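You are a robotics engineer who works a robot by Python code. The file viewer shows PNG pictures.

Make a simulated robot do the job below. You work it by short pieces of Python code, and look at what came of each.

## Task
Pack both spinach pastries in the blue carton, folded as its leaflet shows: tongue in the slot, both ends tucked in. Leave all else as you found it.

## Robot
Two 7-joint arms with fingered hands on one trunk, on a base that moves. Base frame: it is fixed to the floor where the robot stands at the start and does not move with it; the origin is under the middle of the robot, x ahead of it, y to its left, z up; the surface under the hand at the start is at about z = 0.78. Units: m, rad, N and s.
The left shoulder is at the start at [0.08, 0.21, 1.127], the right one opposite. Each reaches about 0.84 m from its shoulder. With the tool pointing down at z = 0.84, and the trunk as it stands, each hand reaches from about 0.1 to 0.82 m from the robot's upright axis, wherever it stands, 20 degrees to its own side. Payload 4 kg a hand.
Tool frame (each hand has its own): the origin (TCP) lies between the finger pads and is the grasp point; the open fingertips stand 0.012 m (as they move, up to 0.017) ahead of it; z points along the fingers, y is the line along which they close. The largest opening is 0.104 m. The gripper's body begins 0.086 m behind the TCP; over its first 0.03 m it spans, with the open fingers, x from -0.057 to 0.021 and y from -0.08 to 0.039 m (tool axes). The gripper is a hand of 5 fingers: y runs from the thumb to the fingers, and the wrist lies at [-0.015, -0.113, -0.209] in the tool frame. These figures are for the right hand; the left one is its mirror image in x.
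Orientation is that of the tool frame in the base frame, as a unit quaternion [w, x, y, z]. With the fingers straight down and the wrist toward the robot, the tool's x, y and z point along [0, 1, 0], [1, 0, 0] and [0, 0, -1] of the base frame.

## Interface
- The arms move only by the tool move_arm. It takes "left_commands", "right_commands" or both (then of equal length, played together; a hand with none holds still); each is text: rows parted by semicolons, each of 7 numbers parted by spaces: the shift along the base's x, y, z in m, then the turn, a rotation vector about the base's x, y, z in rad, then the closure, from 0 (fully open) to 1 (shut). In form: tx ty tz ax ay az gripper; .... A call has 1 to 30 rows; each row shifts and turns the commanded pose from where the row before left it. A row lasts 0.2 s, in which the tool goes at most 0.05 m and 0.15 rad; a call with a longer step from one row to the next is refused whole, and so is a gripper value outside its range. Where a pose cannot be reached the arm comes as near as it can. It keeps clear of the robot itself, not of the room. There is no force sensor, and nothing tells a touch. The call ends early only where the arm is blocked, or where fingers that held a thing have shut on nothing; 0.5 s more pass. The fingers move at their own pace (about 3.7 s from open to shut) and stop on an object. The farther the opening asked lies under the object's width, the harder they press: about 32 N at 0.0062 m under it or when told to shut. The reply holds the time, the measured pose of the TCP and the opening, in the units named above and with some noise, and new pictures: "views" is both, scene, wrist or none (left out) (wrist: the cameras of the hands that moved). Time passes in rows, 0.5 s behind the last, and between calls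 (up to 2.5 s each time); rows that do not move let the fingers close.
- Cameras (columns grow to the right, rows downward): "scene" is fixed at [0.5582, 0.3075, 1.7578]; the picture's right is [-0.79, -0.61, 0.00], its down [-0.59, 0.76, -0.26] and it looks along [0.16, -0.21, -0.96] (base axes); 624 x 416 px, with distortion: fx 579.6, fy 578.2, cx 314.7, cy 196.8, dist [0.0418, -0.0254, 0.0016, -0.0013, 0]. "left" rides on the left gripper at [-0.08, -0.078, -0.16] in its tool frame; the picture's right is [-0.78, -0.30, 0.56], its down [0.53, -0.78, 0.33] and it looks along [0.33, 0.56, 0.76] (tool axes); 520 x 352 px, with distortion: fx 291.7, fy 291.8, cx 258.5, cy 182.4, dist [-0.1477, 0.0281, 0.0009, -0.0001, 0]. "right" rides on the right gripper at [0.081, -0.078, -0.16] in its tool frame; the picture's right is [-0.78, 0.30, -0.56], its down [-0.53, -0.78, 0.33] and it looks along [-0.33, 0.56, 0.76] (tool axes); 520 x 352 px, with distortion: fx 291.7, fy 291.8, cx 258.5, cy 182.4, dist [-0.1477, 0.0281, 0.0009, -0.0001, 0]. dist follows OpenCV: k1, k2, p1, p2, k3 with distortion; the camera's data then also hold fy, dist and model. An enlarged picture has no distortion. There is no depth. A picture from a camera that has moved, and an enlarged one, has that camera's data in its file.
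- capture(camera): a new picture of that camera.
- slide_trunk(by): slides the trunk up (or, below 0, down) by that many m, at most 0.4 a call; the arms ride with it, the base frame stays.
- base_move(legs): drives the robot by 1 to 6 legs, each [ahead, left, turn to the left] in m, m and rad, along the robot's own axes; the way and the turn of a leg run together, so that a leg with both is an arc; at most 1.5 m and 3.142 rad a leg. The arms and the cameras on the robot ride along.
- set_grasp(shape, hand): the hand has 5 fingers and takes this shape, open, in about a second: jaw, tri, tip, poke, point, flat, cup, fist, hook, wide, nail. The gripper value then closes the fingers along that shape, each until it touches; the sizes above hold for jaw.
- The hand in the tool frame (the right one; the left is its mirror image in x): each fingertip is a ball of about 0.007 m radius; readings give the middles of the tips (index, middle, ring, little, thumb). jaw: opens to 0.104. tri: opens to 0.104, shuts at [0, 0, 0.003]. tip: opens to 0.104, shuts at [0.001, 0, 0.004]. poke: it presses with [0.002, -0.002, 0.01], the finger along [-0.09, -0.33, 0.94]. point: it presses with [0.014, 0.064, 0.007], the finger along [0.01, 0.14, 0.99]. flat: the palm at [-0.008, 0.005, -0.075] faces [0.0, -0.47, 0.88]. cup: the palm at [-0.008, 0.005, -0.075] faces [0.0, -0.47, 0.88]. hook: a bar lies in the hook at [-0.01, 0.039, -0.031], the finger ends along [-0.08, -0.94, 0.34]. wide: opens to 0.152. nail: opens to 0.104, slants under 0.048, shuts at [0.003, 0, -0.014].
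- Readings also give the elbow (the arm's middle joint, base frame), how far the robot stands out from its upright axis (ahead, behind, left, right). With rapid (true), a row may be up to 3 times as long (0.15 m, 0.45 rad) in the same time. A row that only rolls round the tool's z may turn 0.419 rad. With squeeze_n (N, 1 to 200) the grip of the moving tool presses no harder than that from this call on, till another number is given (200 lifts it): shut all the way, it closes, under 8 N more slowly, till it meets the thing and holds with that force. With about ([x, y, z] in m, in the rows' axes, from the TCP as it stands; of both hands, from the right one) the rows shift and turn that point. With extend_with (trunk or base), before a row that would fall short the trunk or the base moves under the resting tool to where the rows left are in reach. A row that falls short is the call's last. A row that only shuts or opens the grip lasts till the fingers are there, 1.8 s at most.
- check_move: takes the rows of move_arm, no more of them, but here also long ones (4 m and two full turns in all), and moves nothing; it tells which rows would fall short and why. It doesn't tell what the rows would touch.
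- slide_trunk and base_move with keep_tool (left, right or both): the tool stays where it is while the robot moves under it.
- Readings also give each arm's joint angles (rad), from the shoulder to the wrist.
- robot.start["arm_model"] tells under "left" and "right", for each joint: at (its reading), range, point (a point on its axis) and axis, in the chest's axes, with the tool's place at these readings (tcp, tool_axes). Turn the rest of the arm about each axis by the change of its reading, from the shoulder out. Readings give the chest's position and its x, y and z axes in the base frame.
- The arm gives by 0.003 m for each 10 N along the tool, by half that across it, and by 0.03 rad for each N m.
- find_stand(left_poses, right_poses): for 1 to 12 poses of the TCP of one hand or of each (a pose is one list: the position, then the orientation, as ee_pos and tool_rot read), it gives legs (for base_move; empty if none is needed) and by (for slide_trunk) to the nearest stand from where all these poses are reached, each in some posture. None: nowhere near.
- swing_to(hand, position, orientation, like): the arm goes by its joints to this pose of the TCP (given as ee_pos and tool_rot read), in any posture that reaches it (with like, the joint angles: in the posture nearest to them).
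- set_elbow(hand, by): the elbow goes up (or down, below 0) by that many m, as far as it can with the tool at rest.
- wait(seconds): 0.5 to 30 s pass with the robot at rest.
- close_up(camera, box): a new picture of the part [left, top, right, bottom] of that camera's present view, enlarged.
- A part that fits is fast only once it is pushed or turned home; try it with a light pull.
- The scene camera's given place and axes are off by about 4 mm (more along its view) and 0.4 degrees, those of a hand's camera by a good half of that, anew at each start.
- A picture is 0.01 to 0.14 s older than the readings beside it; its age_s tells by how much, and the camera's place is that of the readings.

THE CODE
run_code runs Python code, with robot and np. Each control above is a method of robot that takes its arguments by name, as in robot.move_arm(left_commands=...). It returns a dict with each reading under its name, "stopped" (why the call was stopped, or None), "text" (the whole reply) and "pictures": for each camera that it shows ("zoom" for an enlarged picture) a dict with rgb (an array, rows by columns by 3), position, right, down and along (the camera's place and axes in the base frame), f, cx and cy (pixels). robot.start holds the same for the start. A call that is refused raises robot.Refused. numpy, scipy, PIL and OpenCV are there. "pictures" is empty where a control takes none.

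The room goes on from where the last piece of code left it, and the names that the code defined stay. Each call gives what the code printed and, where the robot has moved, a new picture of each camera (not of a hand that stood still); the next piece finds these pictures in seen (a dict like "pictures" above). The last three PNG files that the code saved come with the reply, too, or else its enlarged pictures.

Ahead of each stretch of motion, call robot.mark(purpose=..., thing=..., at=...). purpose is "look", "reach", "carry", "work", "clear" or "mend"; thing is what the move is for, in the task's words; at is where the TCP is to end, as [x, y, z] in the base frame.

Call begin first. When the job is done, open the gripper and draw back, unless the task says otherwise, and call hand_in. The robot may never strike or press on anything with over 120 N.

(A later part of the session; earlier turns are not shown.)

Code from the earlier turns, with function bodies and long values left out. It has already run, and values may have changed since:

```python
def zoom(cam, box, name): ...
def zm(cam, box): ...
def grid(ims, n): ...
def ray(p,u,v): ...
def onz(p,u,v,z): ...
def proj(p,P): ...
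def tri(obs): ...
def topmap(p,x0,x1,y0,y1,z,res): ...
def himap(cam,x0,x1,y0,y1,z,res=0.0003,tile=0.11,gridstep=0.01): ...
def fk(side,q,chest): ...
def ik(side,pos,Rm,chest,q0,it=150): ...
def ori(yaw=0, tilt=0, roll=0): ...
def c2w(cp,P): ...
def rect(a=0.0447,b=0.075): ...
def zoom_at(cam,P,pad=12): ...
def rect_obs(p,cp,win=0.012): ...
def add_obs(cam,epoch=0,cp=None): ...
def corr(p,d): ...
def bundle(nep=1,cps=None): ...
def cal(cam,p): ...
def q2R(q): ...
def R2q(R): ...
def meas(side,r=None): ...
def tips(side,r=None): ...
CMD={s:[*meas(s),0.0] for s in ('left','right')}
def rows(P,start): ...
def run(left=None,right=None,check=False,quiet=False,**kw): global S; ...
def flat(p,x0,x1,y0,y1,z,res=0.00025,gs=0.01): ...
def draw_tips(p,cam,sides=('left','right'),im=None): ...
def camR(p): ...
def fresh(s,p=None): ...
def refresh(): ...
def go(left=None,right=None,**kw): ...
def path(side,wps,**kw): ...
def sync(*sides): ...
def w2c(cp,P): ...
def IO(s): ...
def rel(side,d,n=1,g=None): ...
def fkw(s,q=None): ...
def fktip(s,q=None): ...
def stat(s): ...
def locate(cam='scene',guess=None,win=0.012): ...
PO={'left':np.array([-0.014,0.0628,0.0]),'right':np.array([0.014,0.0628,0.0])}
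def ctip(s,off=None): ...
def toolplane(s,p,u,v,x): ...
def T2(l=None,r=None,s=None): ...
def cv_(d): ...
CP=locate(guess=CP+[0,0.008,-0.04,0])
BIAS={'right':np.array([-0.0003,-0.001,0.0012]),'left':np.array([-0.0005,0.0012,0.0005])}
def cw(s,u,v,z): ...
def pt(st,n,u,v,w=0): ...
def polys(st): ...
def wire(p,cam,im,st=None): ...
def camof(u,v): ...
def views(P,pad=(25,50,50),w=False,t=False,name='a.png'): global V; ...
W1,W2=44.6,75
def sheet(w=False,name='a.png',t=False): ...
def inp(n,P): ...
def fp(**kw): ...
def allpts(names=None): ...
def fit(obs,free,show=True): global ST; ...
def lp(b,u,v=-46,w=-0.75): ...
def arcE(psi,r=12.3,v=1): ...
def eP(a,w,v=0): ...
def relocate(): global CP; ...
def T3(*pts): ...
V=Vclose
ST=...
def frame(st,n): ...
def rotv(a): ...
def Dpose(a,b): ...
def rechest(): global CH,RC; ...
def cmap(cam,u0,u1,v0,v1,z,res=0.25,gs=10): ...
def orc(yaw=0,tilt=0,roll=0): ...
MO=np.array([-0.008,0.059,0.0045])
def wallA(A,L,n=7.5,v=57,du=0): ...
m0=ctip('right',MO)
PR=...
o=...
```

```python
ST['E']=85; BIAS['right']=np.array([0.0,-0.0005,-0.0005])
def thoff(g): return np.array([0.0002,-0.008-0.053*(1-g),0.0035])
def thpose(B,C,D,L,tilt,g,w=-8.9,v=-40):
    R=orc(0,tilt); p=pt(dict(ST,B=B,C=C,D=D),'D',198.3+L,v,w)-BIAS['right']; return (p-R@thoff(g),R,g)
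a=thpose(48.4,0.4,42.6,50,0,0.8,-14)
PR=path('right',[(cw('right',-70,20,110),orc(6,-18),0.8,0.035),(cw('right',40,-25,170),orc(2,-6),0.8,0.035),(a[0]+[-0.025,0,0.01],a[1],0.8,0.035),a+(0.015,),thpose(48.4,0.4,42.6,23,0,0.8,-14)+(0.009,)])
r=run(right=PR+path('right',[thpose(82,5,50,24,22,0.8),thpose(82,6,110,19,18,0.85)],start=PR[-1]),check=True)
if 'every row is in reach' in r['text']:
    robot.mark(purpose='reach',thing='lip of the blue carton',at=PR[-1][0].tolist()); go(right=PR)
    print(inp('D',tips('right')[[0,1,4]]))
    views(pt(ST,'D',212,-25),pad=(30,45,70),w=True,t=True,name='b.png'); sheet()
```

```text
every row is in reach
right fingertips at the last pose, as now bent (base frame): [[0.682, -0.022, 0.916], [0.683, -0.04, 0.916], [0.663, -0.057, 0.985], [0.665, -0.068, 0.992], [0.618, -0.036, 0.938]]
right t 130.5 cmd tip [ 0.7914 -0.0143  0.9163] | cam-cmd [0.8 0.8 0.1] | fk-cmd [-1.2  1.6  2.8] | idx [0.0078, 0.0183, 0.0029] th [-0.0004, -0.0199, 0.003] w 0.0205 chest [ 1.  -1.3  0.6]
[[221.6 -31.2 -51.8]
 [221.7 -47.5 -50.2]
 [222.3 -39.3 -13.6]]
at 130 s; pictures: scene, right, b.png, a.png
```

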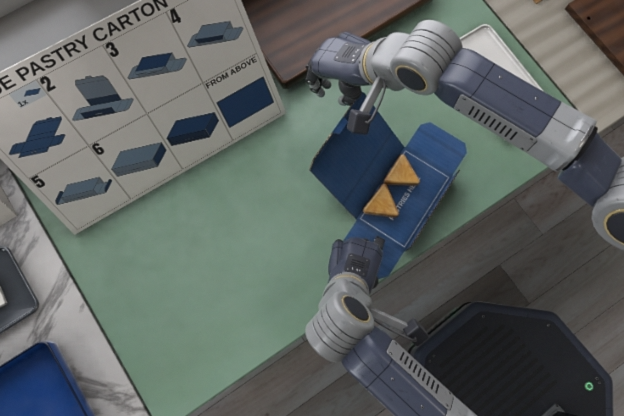

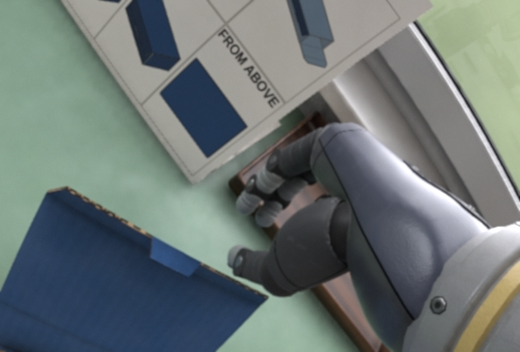

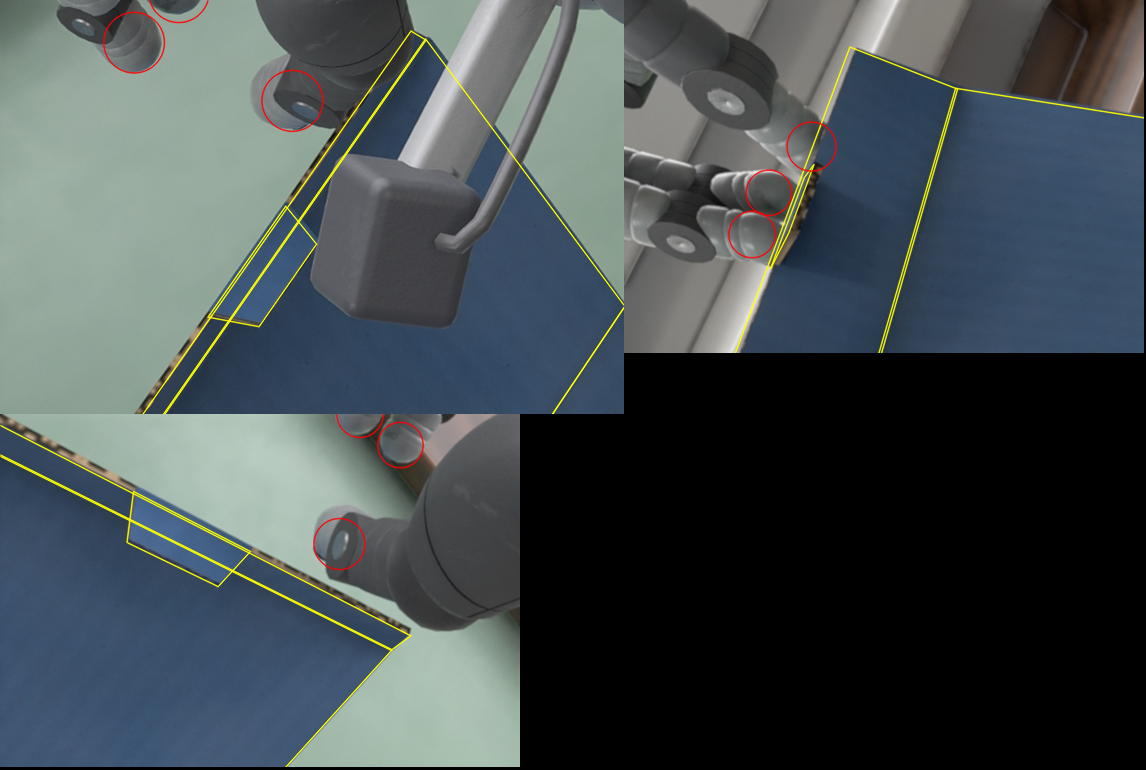

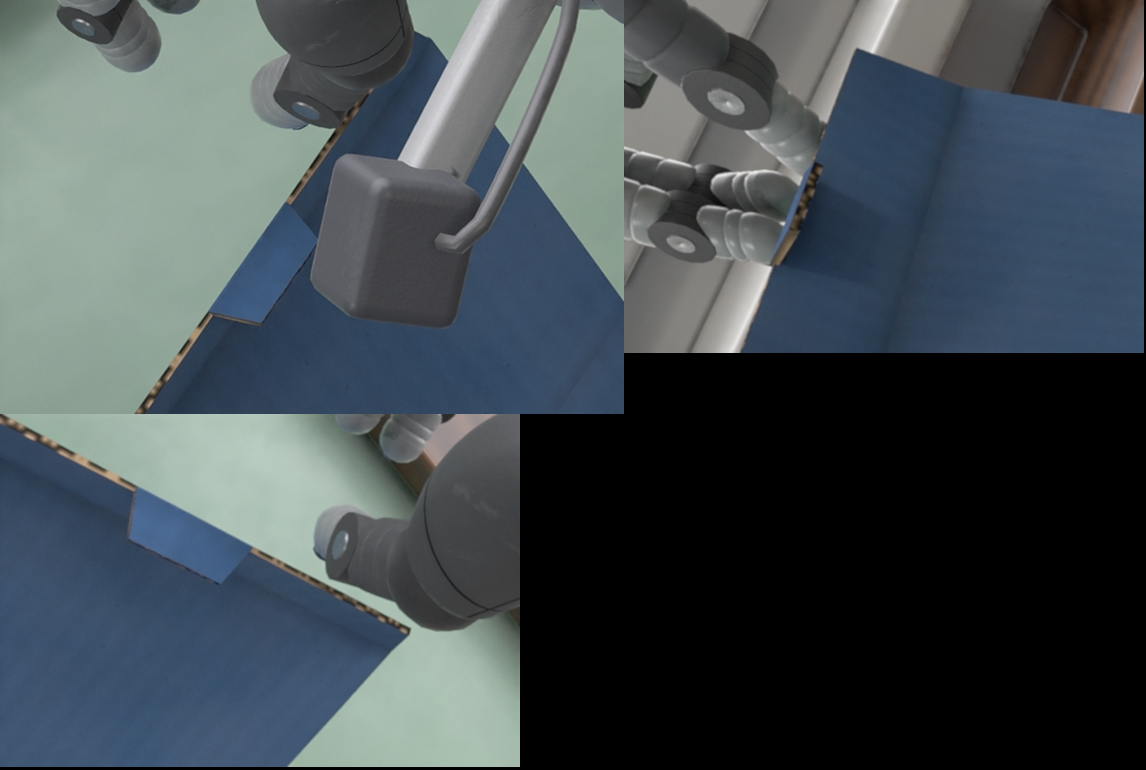

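```python
W=[thpose(B,C,D,L,t,g,w) for B,C,D,L,t,g,w in [(49,0.5,43,21.5,1,0.8,-9),(54,1,43,21.5,4,0.8,-9),(61,2,44,22,9,0.8,-9),(68,3,45,22.5,14,0.8,-9),(75,4,47,23,19,0.8,-9),(79,5,53,23.5,22,0.8,-9),(80,6,63,23.5,22,0.8,-9),(80,6,73,23,22,0.8,-9),(80,7,84,22,22,0.8,-9),(80,7,95,21,22,0.8,-9)]]
PR=path('right',W)
robot.mark(purpose='work',thing='lip of the blue carton',at=PR[-1][0].tolist()); go(right=PR); ST.update(B=80,C=7,D=92)
print(inp('D',tips('right')[4]),inp('C',tips('right')[[0,1]]))
views(allpts(['B','C','D']),pad=(15,15,15),w=True,t=True,name='b.png'); sheet()
```

```text
right t 132.9 cmd tip [ 0.6707 -0.0237  0.9228] | cam-cmd [0.1 1.1 1.7] | fk-cmd [-1.7  2.6  1.7] | idx [0.0078, 0.0183, 0.0029] th [-0.0002, -0.0186, 0.0027] w 0.0205 chest [ 0.8 -1.1  1.1]
[219.2 -38.8 -10.9] [[195.5 -30.8 -14.3]
 [196.1 -47.1 -12.8]]
at 133 s; pictures: scene, right, left, b.png, a.png
```

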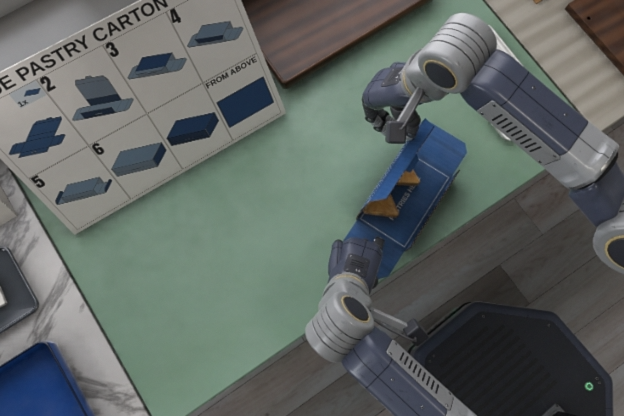

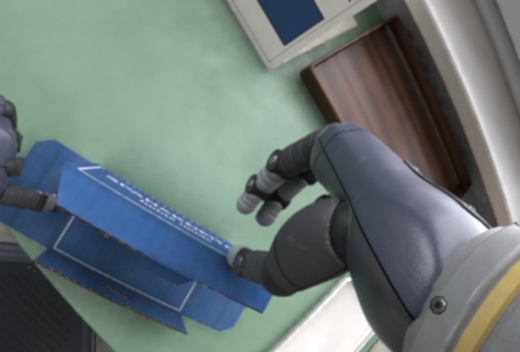

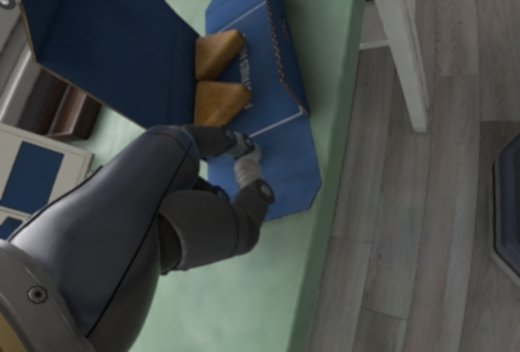

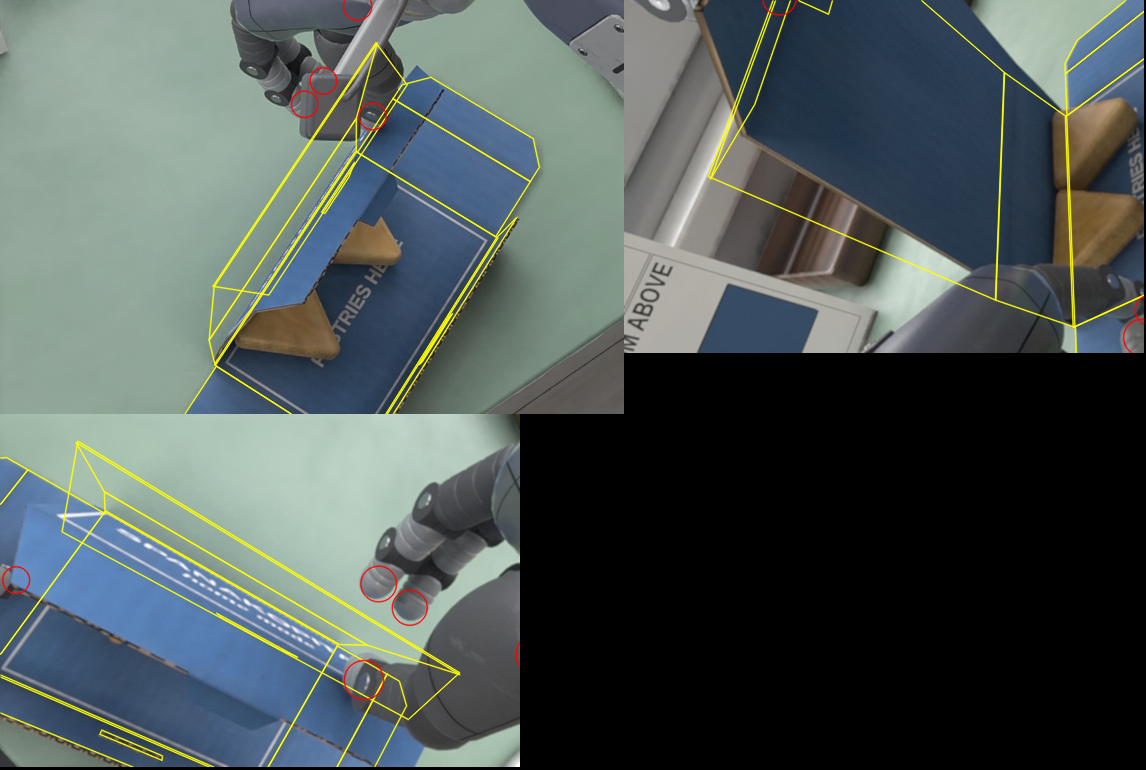

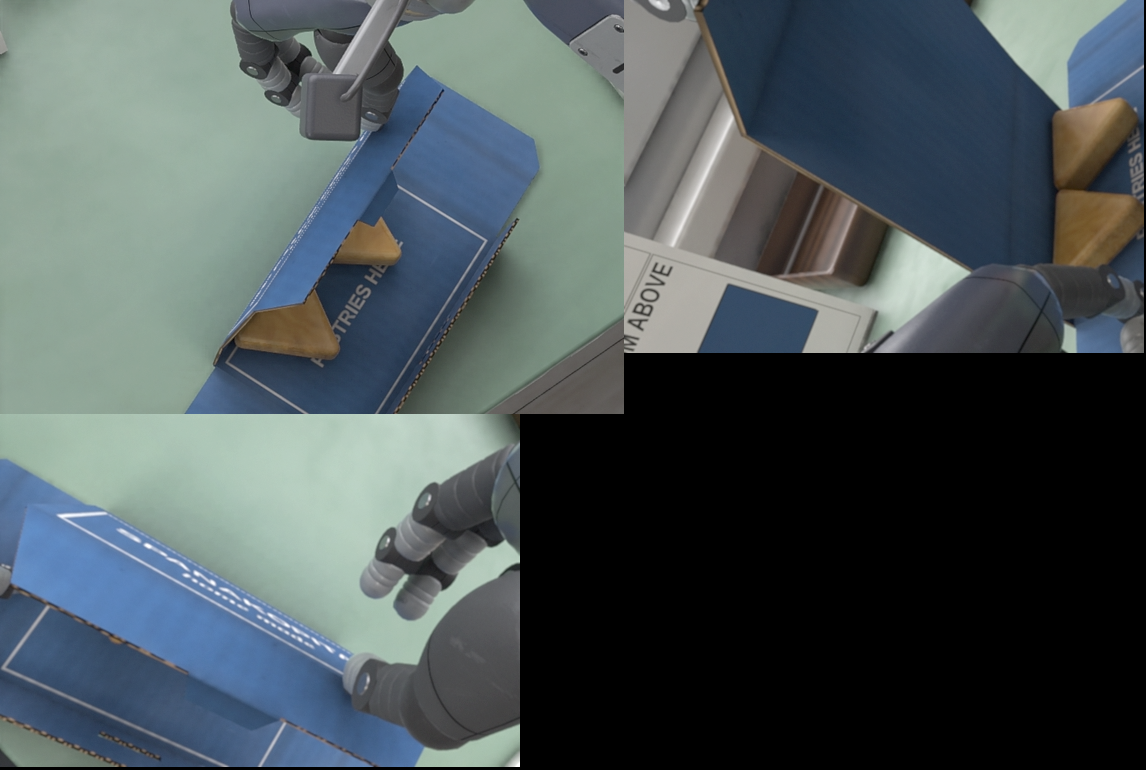

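```python
ST.update(B=86,C=10,D=55)
o=[('base',W1,W2,227,361),('base',-W1,-W2,486,240),('D',224.3,68.4,-1.4,303,303),('D',198.3,80,-1.4,249,309),('D',224.3,-68.4,-1.4,442,90),('D',198.3,-80,-1.4,417,66),
('C',198.3,80,746,135),('D',224.3,68.4,703,8),('B',95.9,-80,1016,64),
('D',224.3,68.4,-1.4,11,585),('D',198.3,80,-1.4,27,504),('D',224.3,-16.2,-1.4,282,718)]
fit(o,['x','y','yaw','B','C','D'],show=False)
print(inp('D',tips('right')[4]),inp('C',tips('right')[[0,1,4]]))
```

```text
x=0.5917(0.00049)  y=0.00225(0.00031)  yaw=4.09(0.19)  B=88.87(2)  C=7.773(2.8)  D=41.26(1.6) | res mm [0.8 0.4 1.  1.7 0.9 0.7 0.6 0.8 0.3 0.5 0.5 0.3] cam [-1.5 -0.   1.2  2.4 -2.1 -1.7 -0.5 -0.2  0.2 -0.9  0.4  1.9]
[202.3 -38.6 -11.1] [[190.3 -30.4 -38.1]
 [191.1 -46.7 -36.8]
 [208.2 -38.6  -5.9]]
at 133 s; pictures: none, as the robot has not moved
```

```python
BIAS['right']=np.array([0.0,0.001,0.0008])
def foff(g): return np.array([0,0.0067+0.054*(1-g),0.0035])
def fpose(B,C,D,L,tilt,g,w=-8.0,v=-40):
    R=orc(0,tilt); p=pt(dict(ST,B=B,C=C,D=D),'D',198.3+L,v,w)-BIAS['right']; return (p-R@foff(g),R,g)
W=[fpose(78,4,42,20,22,0.8)+(0.011,)]+[fpose(*a,0.8) for a in [(73,4,44,22.5,17),(69,5,51,24,11),(67,5.5,60,24.3,5),(66,6,70,24,-2),(65,7,82,23.7,-9),(65,7,94,23.4,-16)]]
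PR=path('right',W)
robot.mark(purpose='mend',thing='lip of the blue carton',at=PR[-1][0].tolist()); go(right=PR); ST.update(B=65,C=7,D=90)
print(inp('D',tips('right')[[0,1,4]]))
views(allpts(['B','C','D']),pad=(15,15,15),w=True,t=True,name='b.png'); sheet()
```

```text
right t 135.3 cmd tip [ 0.6736 -0.0254  0.9312] | cam-cmd [ 1.  -0.6  2.1] | fk-cmd [-0.7  1.7  4.1] | idx [0.0076, 0.0172, 0.0037] th [-0.0001, -0.0188, 0.0034] w 0.022 chest [ 1.3 -1.3  1. ]
[[221.8 -34.1  -7.5]
 [221.1 -50.   -7.3]
 [251.9 -41.7  12.4]]
at 135 s; pictures: scene, right, b.png, a.png
```

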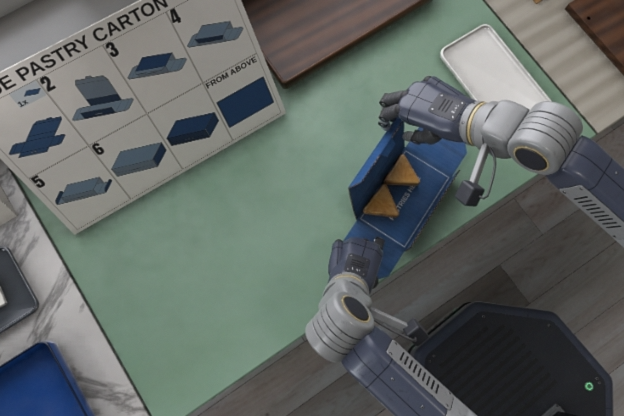

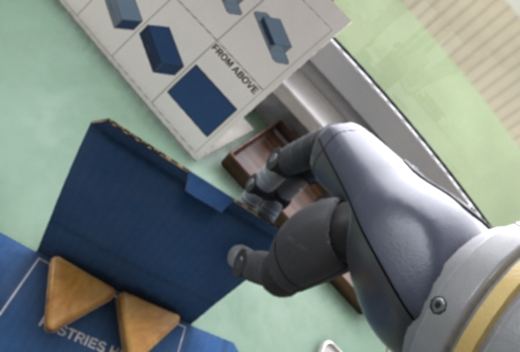

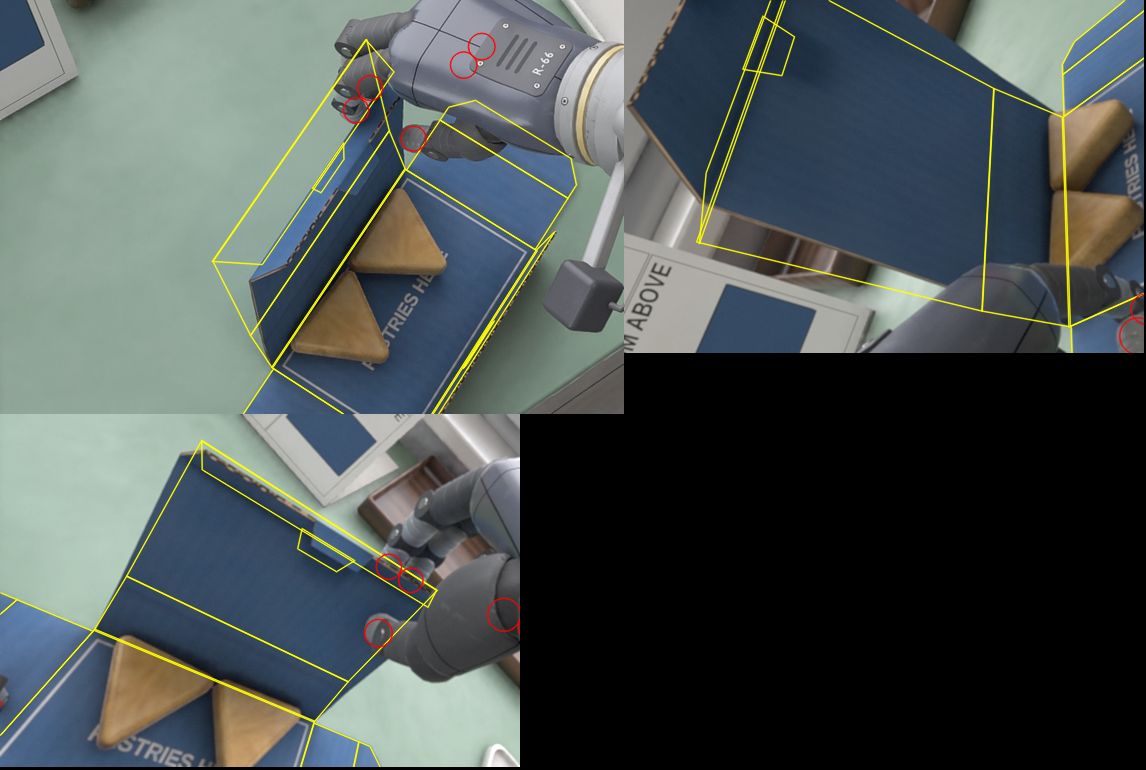

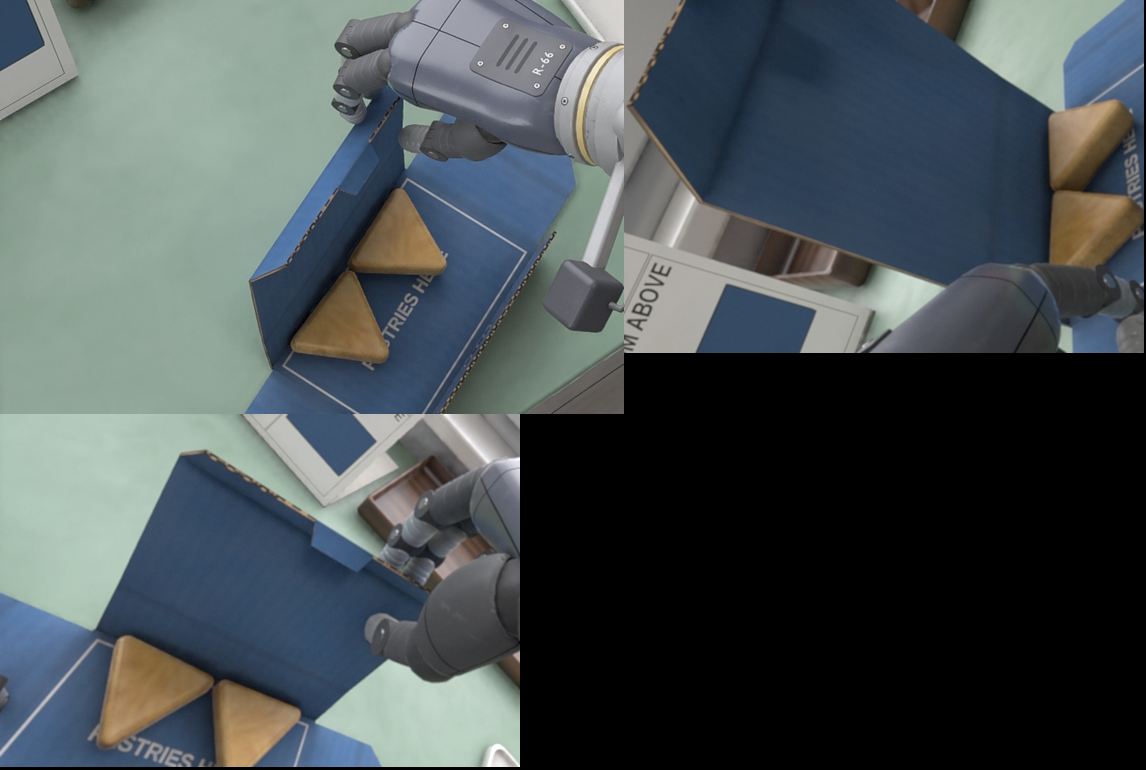

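```python
ST.update(B=75,C=6,D=48)
o=[('base',W1,W2,283,365),('base',-W1,-W2,526,253),('base',W1,-W2,408,180),('D',224.3,68.4,-1.4,286,262),('D',198.3,80,-1.4,249,280),
('C',198.3,80,703,202),('D',224.3,68.4,632,106),('B',95.9,-80,1003,78),
('D',224.3,68.4,205,454),('C',198.3,80,181,457),('D',224.3,16.2,313,524),('base',W1,W2,99,640),('base',W1,-W2,307,727)]
fit(o,['x','y','yaw','B','C','D'],show=False)
print(inp('D',tips('right')[[0,1,4]]),inp('C',tips('right')[[0,1,4]]))
```

```text
x=0.5913(0.00039)  y=0.002152(0.00036)  yaw=3.751(0.22)  B=76.54(2.1)  C=4.662(3)  D=38.89(1.6) | res mm [0.2 0.3 0.7 1.3 0.3 0.2 0.2 0.2 0.6 0.3 0.7 0.2 0. ] cam [-0.8 -0.6 -0.2  2.4 -1.5 -0.9 -0.5  0.  -1.3  2.1 -0.  -0.9]
[[201.8 -33.6  -8.5]
 [201.  -49.4  -8.9]
 [210.8 -41.4  26.3]] [[205.9 -33.6  -4.6]
 [205.6 -49.4  -5.4]
 [191.1 -41.4  28.2]]
at 135 s; pictures: none, as the robot has not moved
```

```python
BIAS['left']=np.array([0.0,-0.0005,0.0]); RL5=orc(-88,0); t0=ctip('left')
PL=path('left',[(t0+[0.003,0,0.012],None,None,0.006),(cw('left',15,112,50),None,None,0.025),(cw('left',88,108,118),orc(-84,2),None,0.03),(cw('left',100,85,130),RL5,None,0.02),(cw('left',95,60,131),None,None,0.014),(cw('left',88,56,131),None,None,0.005)],off=PO['left'])
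r=run(left=PL,check=True)
if 'every row is in reach' in r['text']:
    robot.mark(purpose='reach',thing='lid of the blue carton',at=PL[-1][0].tolist()); go(left=PL)
    IX=np.array([0.0098,0.0577,0.0034]); RF=orc(2,-48); ST.update(B=76,C=4,D=41)
    e=inp('base',pt(ST,'D',224.3,55,-1.4)); print(e)
    p0=CMD['right'][0]
    PR=path('right',[(p0+[0.004,0,0.012],None,0.7),(p0+[0.002,0.002,0.04],None,0.4,0.015)])
    PR+=path('right',[(cw('right',85,-5,e[2]+42),orc(1,-30),0.0,0.02),(cw('right',e[0]+8,45,e[2]+28),RF,0.0,0.02),(cw('right',e[0]+7,55,e[2]+11),None,None,0.009)],off=IX,start=PR[-1])
    r=run(right=PR,check=True)
    print([inp('C',p+R@np.array([0,-0.008-0.051*(1-g),0.003]))[[0,2]] for p,R,g in PR])
```

```text
every row is in reach
left fingertips at the last pose, as now bent (base frame): [[0.675, 0.065, 0.913], [0.691, 0.138, 0.97], [0.706, 0.141, 0.975], [0.718, 0.144, 0.979], [0.668, 0.097, 0.939]]
left t 138.7 cmd tip [0.6748 0.0651 0.9121] | cam-cmd [ 0.9 -0.  -1.1] | fk-cmd [-2.7  1.9  2. ] | idx [-0.0145, 0.0619, 0.0001] th [-0.0179, 0.0311, -0.027] w 0.096 chest [ 0.4 -1.6  1. ]
[ 66.1  55.  167.3]
every row is in reach
right fingertips at the last pose, as now bent (base frame): [[0.635, 0.057, 0.93], [0.637, 0.039, 0.93], [0.578, 0.017, 0.951], [0.574, 0.006, 0.955], [0.611, 0.046, 0.903]]
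[array([199.2,  33.5]), array([206.1,  50.6]), array([219.7,  54. ]), array([202.6,  80.2]), array([194.8,  87.4]), array([187.5,  93.9]), array([173.3,  88.3]), array([160.1,  81.8]), array([147.8,  74.5]), array([142.2,  73.9]), array([136.6,  73.2]), array([130.9,  72.6])]
at 139 s; pictures: scene, left
```

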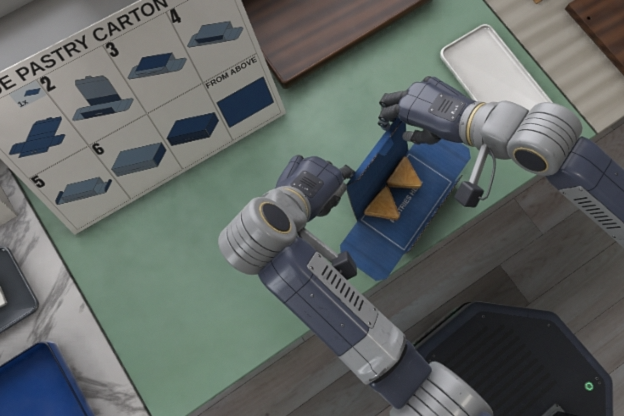

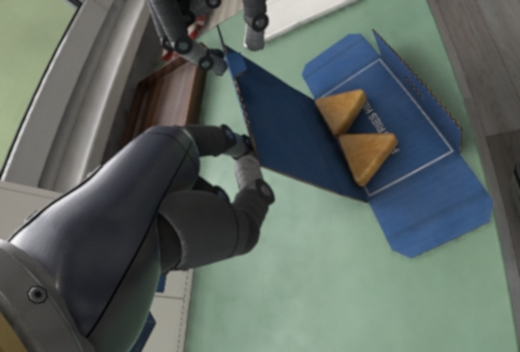

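```python
vax=cv_([0,1,0]); RL5b=rotv(-15)@RL5
PL=path('left',[(cw('left',86.5,54,131),RL5b)],off=PO['left'])
PR=path('right',[(p0+[0.004,0,0.012],None,0.7),(p0+[0.002,0.002,0.04],None,0.4,0.015)])
PR+=path('right',[(cw('right',80,-5,e[2]+40),orc(1,-30),0.0,0.02),(cw('right',e[0]+3,45,e[2]+26),RF,0.0,0.02),(cw('right',e[0]+4,61,e[2]+13),None,None,0.009)],off=IX,start=PR[-1])
r=run(left=PL,right=PR,check=True)
if 'every row is in reach' in r['text']:
    robot.mark(purpose='reach',thing='lip of the blue carton',at=PR[-1][0].tolist()); go(left=PL,right=PR)
    print(inp('base',tips('right')[[0,1]]),inp('base',tips('left')[0]))
    views(allpts(['base','B','C','D']),pad=(15,15,15),name='b.png'); Vall=V
    views(pt(ST,'D',215,50),pad=(28,50,60),t=False)
```

```text
every row is in reach
left fingertips at the last pose, as now bent (base frame): [[0.674, 0.063, 0.913], [0.703, 0.136, 0.963], [0.72, 0.14, 0.963], [0.732, 0.143, 0.964], [0.674, 0.095, 0.94]]
right fingertips at the last pose, as now bent (base frame): [[0.632, 0.063, 0.932], [0.634, 0.045, 0.932], [0.575, 0.023, 0.953], [0.57, 0.011, 0.957], [0.608, 0.052, 0.905]]
left t 142.3 cmd tip [0.6734 0.063  0.9122] | cam-cmd [ 1.5 -0.6  2. ] | fk-cmd [-1.7  0.7  4.4] | idx [-0.0145, 0.0619, 0.0001] th [-0.0179, 0.0311, -0.027] w 0.096 chest [ 0.4 -1.5  1. ]
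right t 142.3 cmd tip [0.6562 0.0659 0.9616] | cam-cmd [ 1.  -0.5  0.7] | fk-cmd [-1.6  3.   2.5] | idx [0.0092, 0.0577, 0.002] th [-0.0002, -0.0598, 0.0025] w 0.099 chest [ 0.4 -1.5  1. ]
[[ 70.   58.8 181.1]
 [ 72.6  40.4 180.3]] [ 87.4  54.7 133. ]
at 142 s; pictures: scene, right, left, b.png, a.png
```

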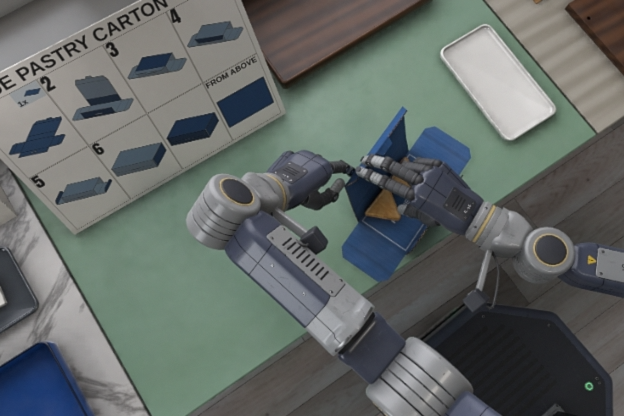

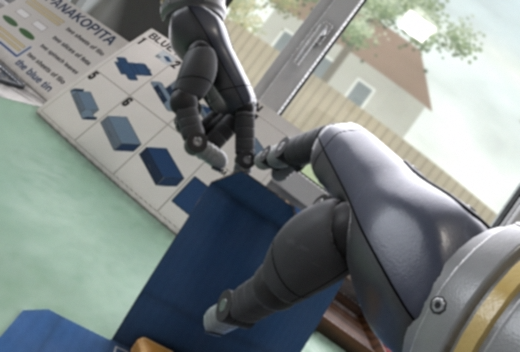

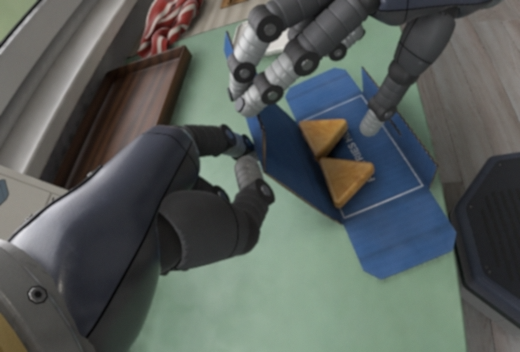

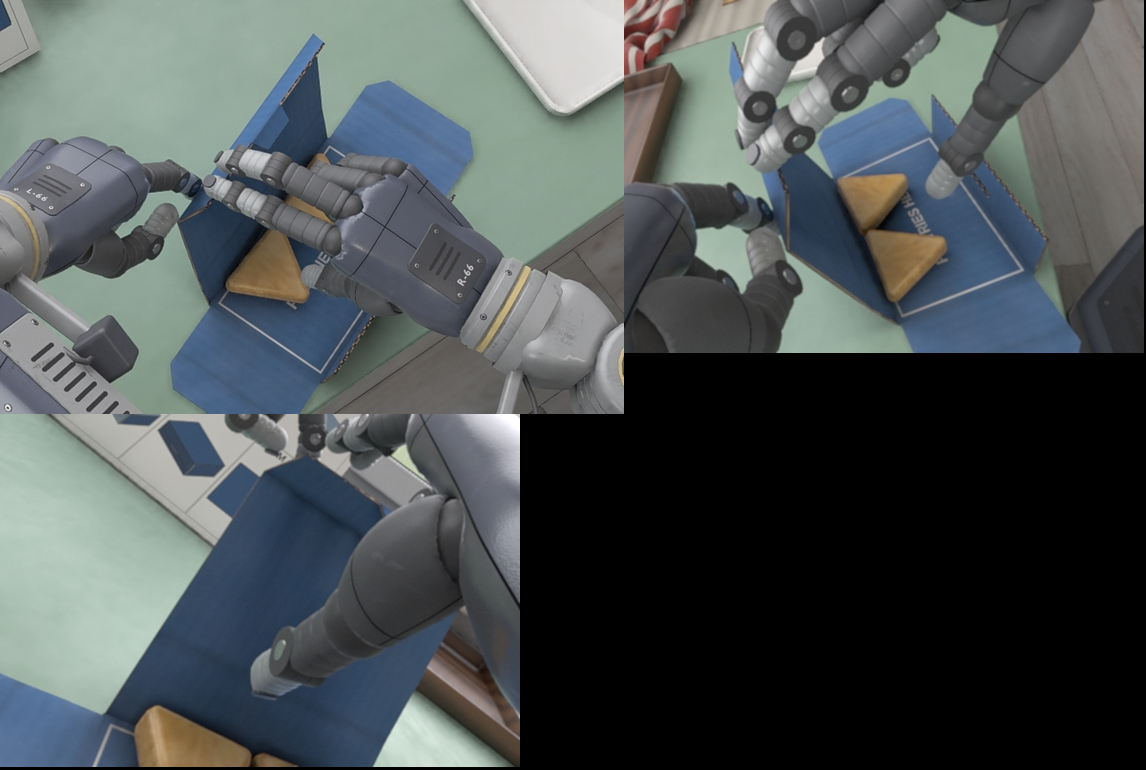

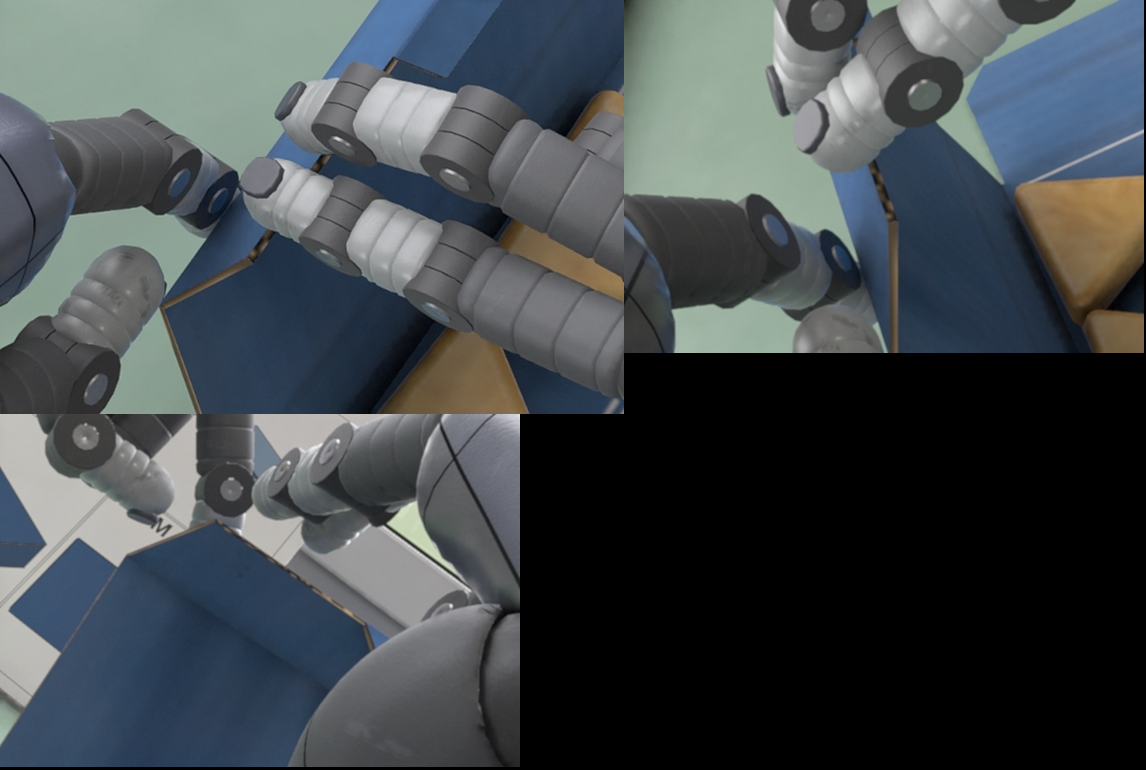

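```python
import inspect
views(allpts(['B','C','D','E','A']),pad=(25,30,30),w=False,t=False,name='a.png')
sheet(True,'b.png',True)
for s in ('left','right'): print(s,(w2c(CP,tips(s))*1e3).round(1))
```

```text
left [[ 87.4  54.7 133. ]
 [121.5 125.4 182.8]
 [138.8 128.6 182.8]
 [151.7 129.5 183.9]
 [ 89.8  86.  159.6]]
right [[ 70.   58.8 181.1]
 [ 72.6  40.4 180.3]
 [-14.3  21.6 171.3]
 [-19.8  10.2 175.3]
 [ -7.8  46.6  93.3]]
at 142 s; pictures: a.png, b.png
```

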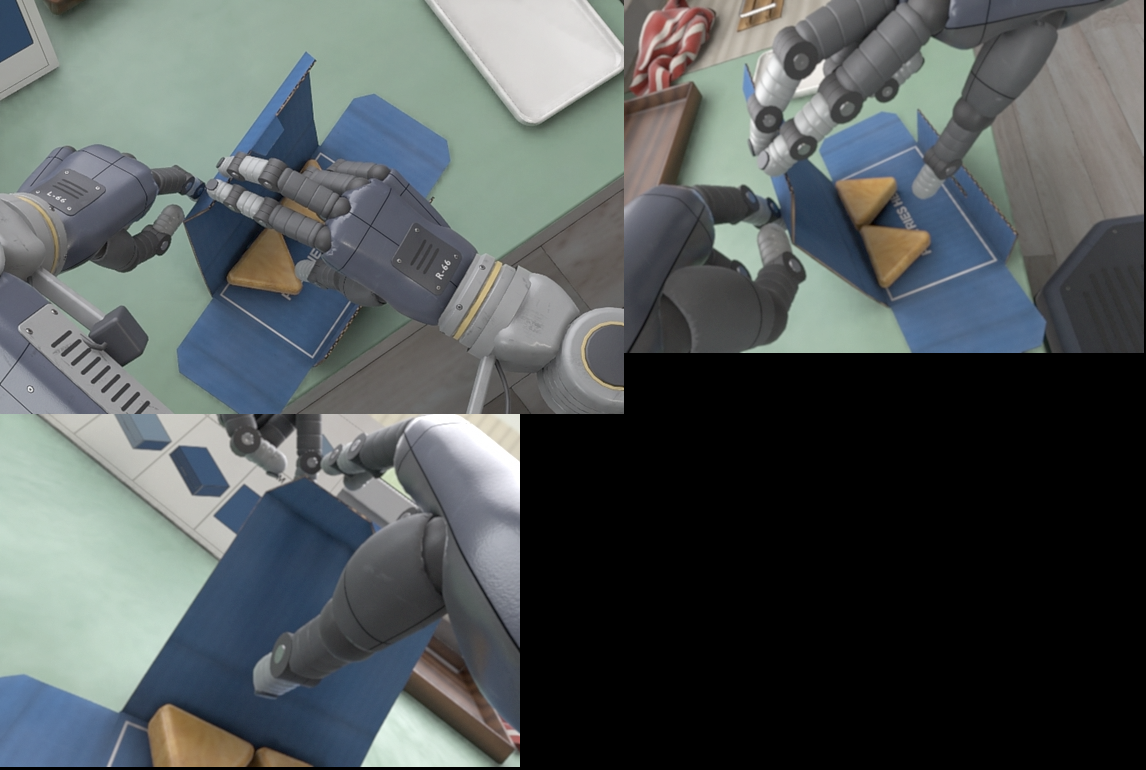

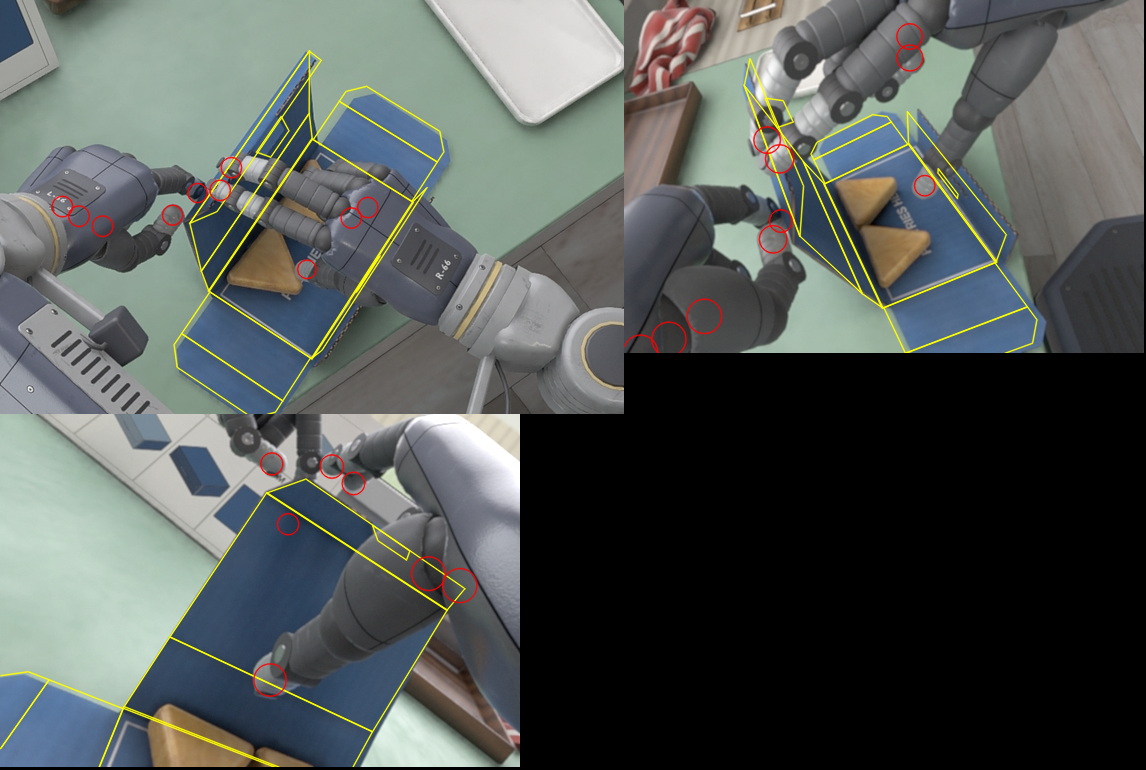

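```python
fit([('TR',36.3,-147,374,94),('TR',48.5,-133,353,100),('TR',-36.3,-147,447,138),('TR',-48.5,-133,451,162),('TL',48.5,133,178,349),('TL',36.3,147,179,371),
     ('D',198.3,-80,306,52),('D',224.3,-68.4,316,61),('C',198.3,80,187,222),('A',-93.4,80,327,357),
     ('D',198.3,80,264,491),('D',224.3,68.4,303,477),('B',95.9,80,168,637),('B',50,80,120,713),
     ('A',-93.4,-80,918,110),('A',-93.4,80,1018,234),('base',50,80,889,306),('C',198.3,80,794,240),('TL',-48.5,133,1046,323)],['x','y','yaw','B','C','D','A'])
for n,u in (('B',95.9),('C',198.3),('D',224.3),('E',235.3)): print(n,(w2c(CP,pt(ST,n,u,50))*1e3).round(1))
for s in ('left','right'): print(s,(w2c(CP,tips(s))*1e3).round(1))
```

```text
x=0.5841(0.00027)  y=0.004191(0.00024)  yaw=2.797(0.097)  B=71.23(2.7)  C=5.684(3.9)  D=40.95(2.3)  A=86.51(0.72) | res mm [0.6 1.6 1.4 1.5 0.5 1.1 0.6 0.8 1.8 1.1 0.5 0.4 0.1 0.3 0.7 0.4 1.2 0.7 1. ] cam [ 0.7  1.  -0.1  2.7 -2.2 -4.5 -0.8  0.5 -0.5 -1.4 -1.2  1.6]
B [[64.1 50.  43. ]]
C [[ 87.3  50.  142.7]]
D [[ 75.2  50.  165.2]]
E [[ 65.9  50.  160.6]]
left [[ 93.5  53.7 133. ]
 [126.5 125.  182.8]
 [143.7 128.5 182.8]
 [156.5 129.6 183.9]
 [ 95.4  85.1 159.6]]
right [[ 76.   57.5 181.1]
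 [ 78.9  39.3 180.3]
 [ -7.6  19.  171.3]
 [-12.9   7.5 175.3]
 [ -1.5  44.1  93.3]]
at 142 s; pictures: b.png
```

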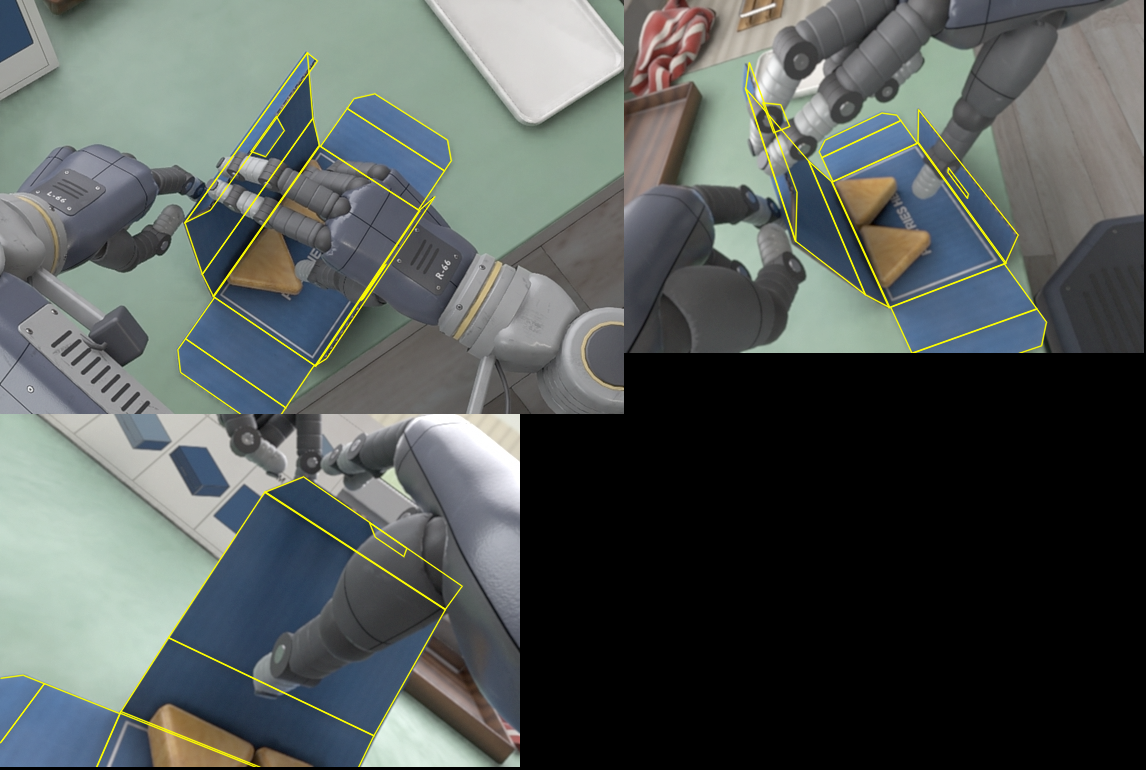

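```python
IM=(np.array(IX)+np.array(MO))/2
def lipball(D,s=None):
    st=dict(ST,D=D); 
    if s is None:
        e=w2c(CP,pt(st,'D',224.0,52.5,-0.7))[0]*1e3
        return e+7.5*np.array([np.cos(np.radians(68)),0,np.sin(np.radians(68))])
    return w2c(CP,pt(st,'D',198.3+s,52.5,-8.4))[0]*1e3
W=[]
for D in (41,50,60,70,80): W.append(lipball(D))
W.append(lipball(90,23.5)); W.append(lipball(100,22.5))
print(np.array(W).round(1))
Rm=orc(0,-48)
Pr=path('right',[(cw('right',*(W[0]+[0,0,2])),None,None,0.01)]+[(cw('right',*w),Rm if i==3 else None,None,0.005) for i,w in enumerate(W[1:])],off=IM)
print(len(Pr)); r=run(right=Pr,check=True)
if 'every row is in reach' in r['text']:
    robot.mark(purpose='work',thing='lip of the blue carton',at=list(map(float,Pr[-1][0])))
    go(right=Pr)
    views(allpts(['B','C','D','E','A']),pad=(25,30,30),name='a.png')
    for s in ('left','right'): print(s,(w2c(CP,tips(s))*1e3).round(1))
```

```text
[[ 78.7  52.5 172.2]
 [ 75.3  52.5 170. ]
 [ 72.   52.5 167. ]
 [ 69.2  52.5 163.5]
 [ 67.1  52.5 159.5]
 [ 66.8  52.5 155.3]
 [ 65.9  52.5 151.4]]
8
every row is in reach
right fingertips at the last pose, as now bent (base frame): [[0.647, 0.067, 0.934], [0.649, 0.049, 0.934], [0.562, 0.028, 0.924], [0.557, 0.017, 0.928], [0.568, 0.054, 0.846]]
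right t 144.4 cmd tip [0.6463 0.0668 0.9325] | cam-cmd [-0.5  0.1  5.7] | fk-cmd [-2.5  2.3  7.5] | idx [0.0089, 0.0584, 0.003] th [-0.0002, -0.0598, 0.0025] w 0.1022 chest [ 0.3 -0.4  0.5]
left [[ 95.1  53.2 132.6]
 [126.4 125.1 182.6]
 [143.6 128.6 182.5]
 [156.5 129.8 183.7]
 [ 95.4  85.1 159.4]]
right [[ 64.6  59.6 156.9]
 [ 65.2  41.9 158.3]
 [-22.   25.8 146.2]
 [-27.9  14.5 150.1]
 [-13.6  50.5  68.3]]
at 145 s; pictures: scene, right, a.png
```

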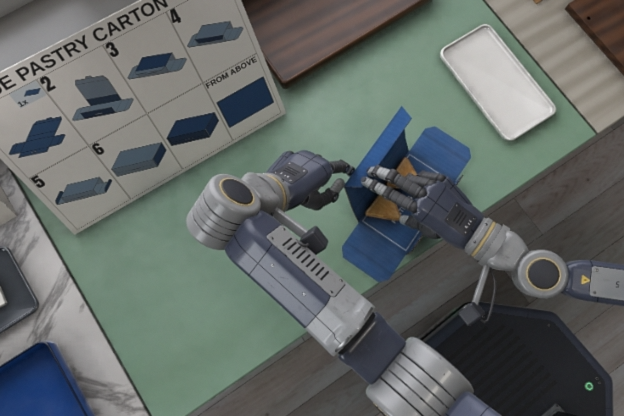

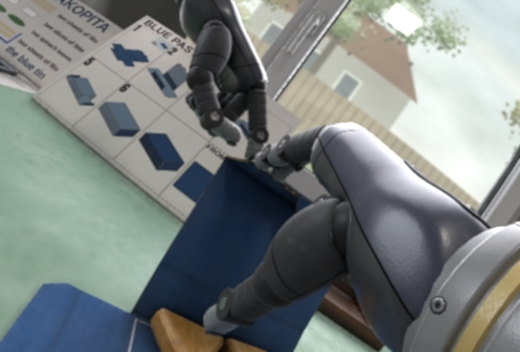

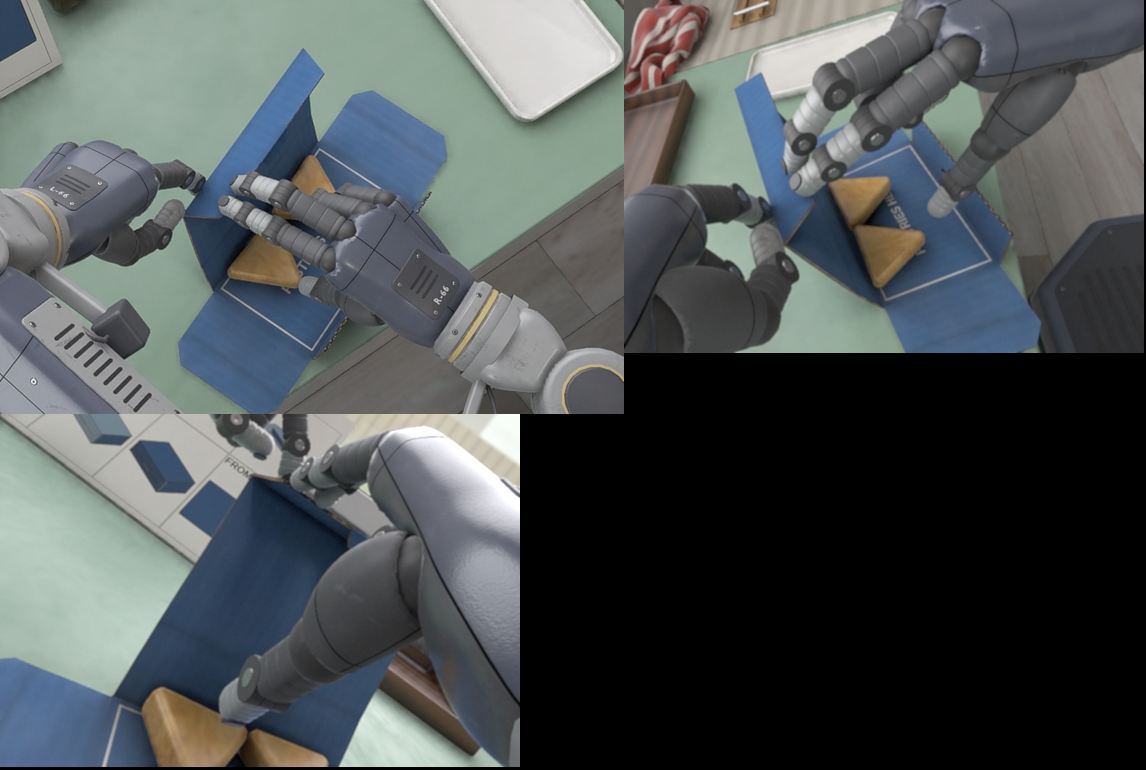

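```python
ST['D']=85
fit([('TR',36.3,-147,372,91),('TR',48.5,-133,351,97),('TR',-36.3,-147,444,136),('TR',-48.5,-133,447,160),('TL',48.5,133,179,343),('TL',36.3,147,180,365),
     ('D',198.3,-80,304,48),('D',224.3,-68.4,324,73),('C',198.3,80,186,217),
     ('D',198.3,80,251,476),('B',95.9,80,156,620),('B',50,80,112,696),
     ('A',-93.4,80,1010,232),('base',50,80,885,305),('C',198.3,80,787,245),('TL',-48.5,133,1040,318),('D',198.3,-80,736,90),('D',224.3,-68.4,761,74)],['x','y','yaw','B','C','D'])
for n,u in (('B',95.9),('C',198.3),('D',224.3),('E',235.3)): print(n,(w2c(CP,pt(ST,n,u,50))*1e3).round(1))
for s in ('left','right'): print(s,(w2c(CP,tips(s))*1e3).round(1)[[0,1,4]])
print(inp('D',tips('right')[:2]), w2c(CP,ctip('right',IM))*1e3)
```

```text
x=0.5836(0.00028)  y=0.005078(0.00026)  yaw=2.753(0.1)  B=68.09(3.4)  C=9.241(4.8)  D=80.67(2.5) | res mm [0.5 1.4 0.6 2.6 0.6 0.7 1.5 0.6 2.  0.3 0.8 0.6 1.  1.7 1.  0.3 0.6 0.7] cam [-0.3 -0.2 -3.3 -2.7 -1.3 10.4 -0.   0.2 -1.4 -1.1 -0.8 -0.9]
B [[66.5 50.  42.1]]
C [[ 88.9  50.  141.9]]
D [[ 65.2  50.  150.9]]
E [[ 61.1  50.  141.4]]
left [[ 95.5  52.4 132.6]
 [126.8 124.3 182.6]
 [ 95.8  84.3 159.4]]
right [[ 65.1  58.7 156.9]
 [ 65.6  41.  158.3]
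 [-13.2  49.6  68.3]]
[[226.7  58.7  -5.6]
 [226.7  41.   -7. ]] [[ 66.2852  50.6402 150.6009]]
at 145 s; pictures: b.png
```

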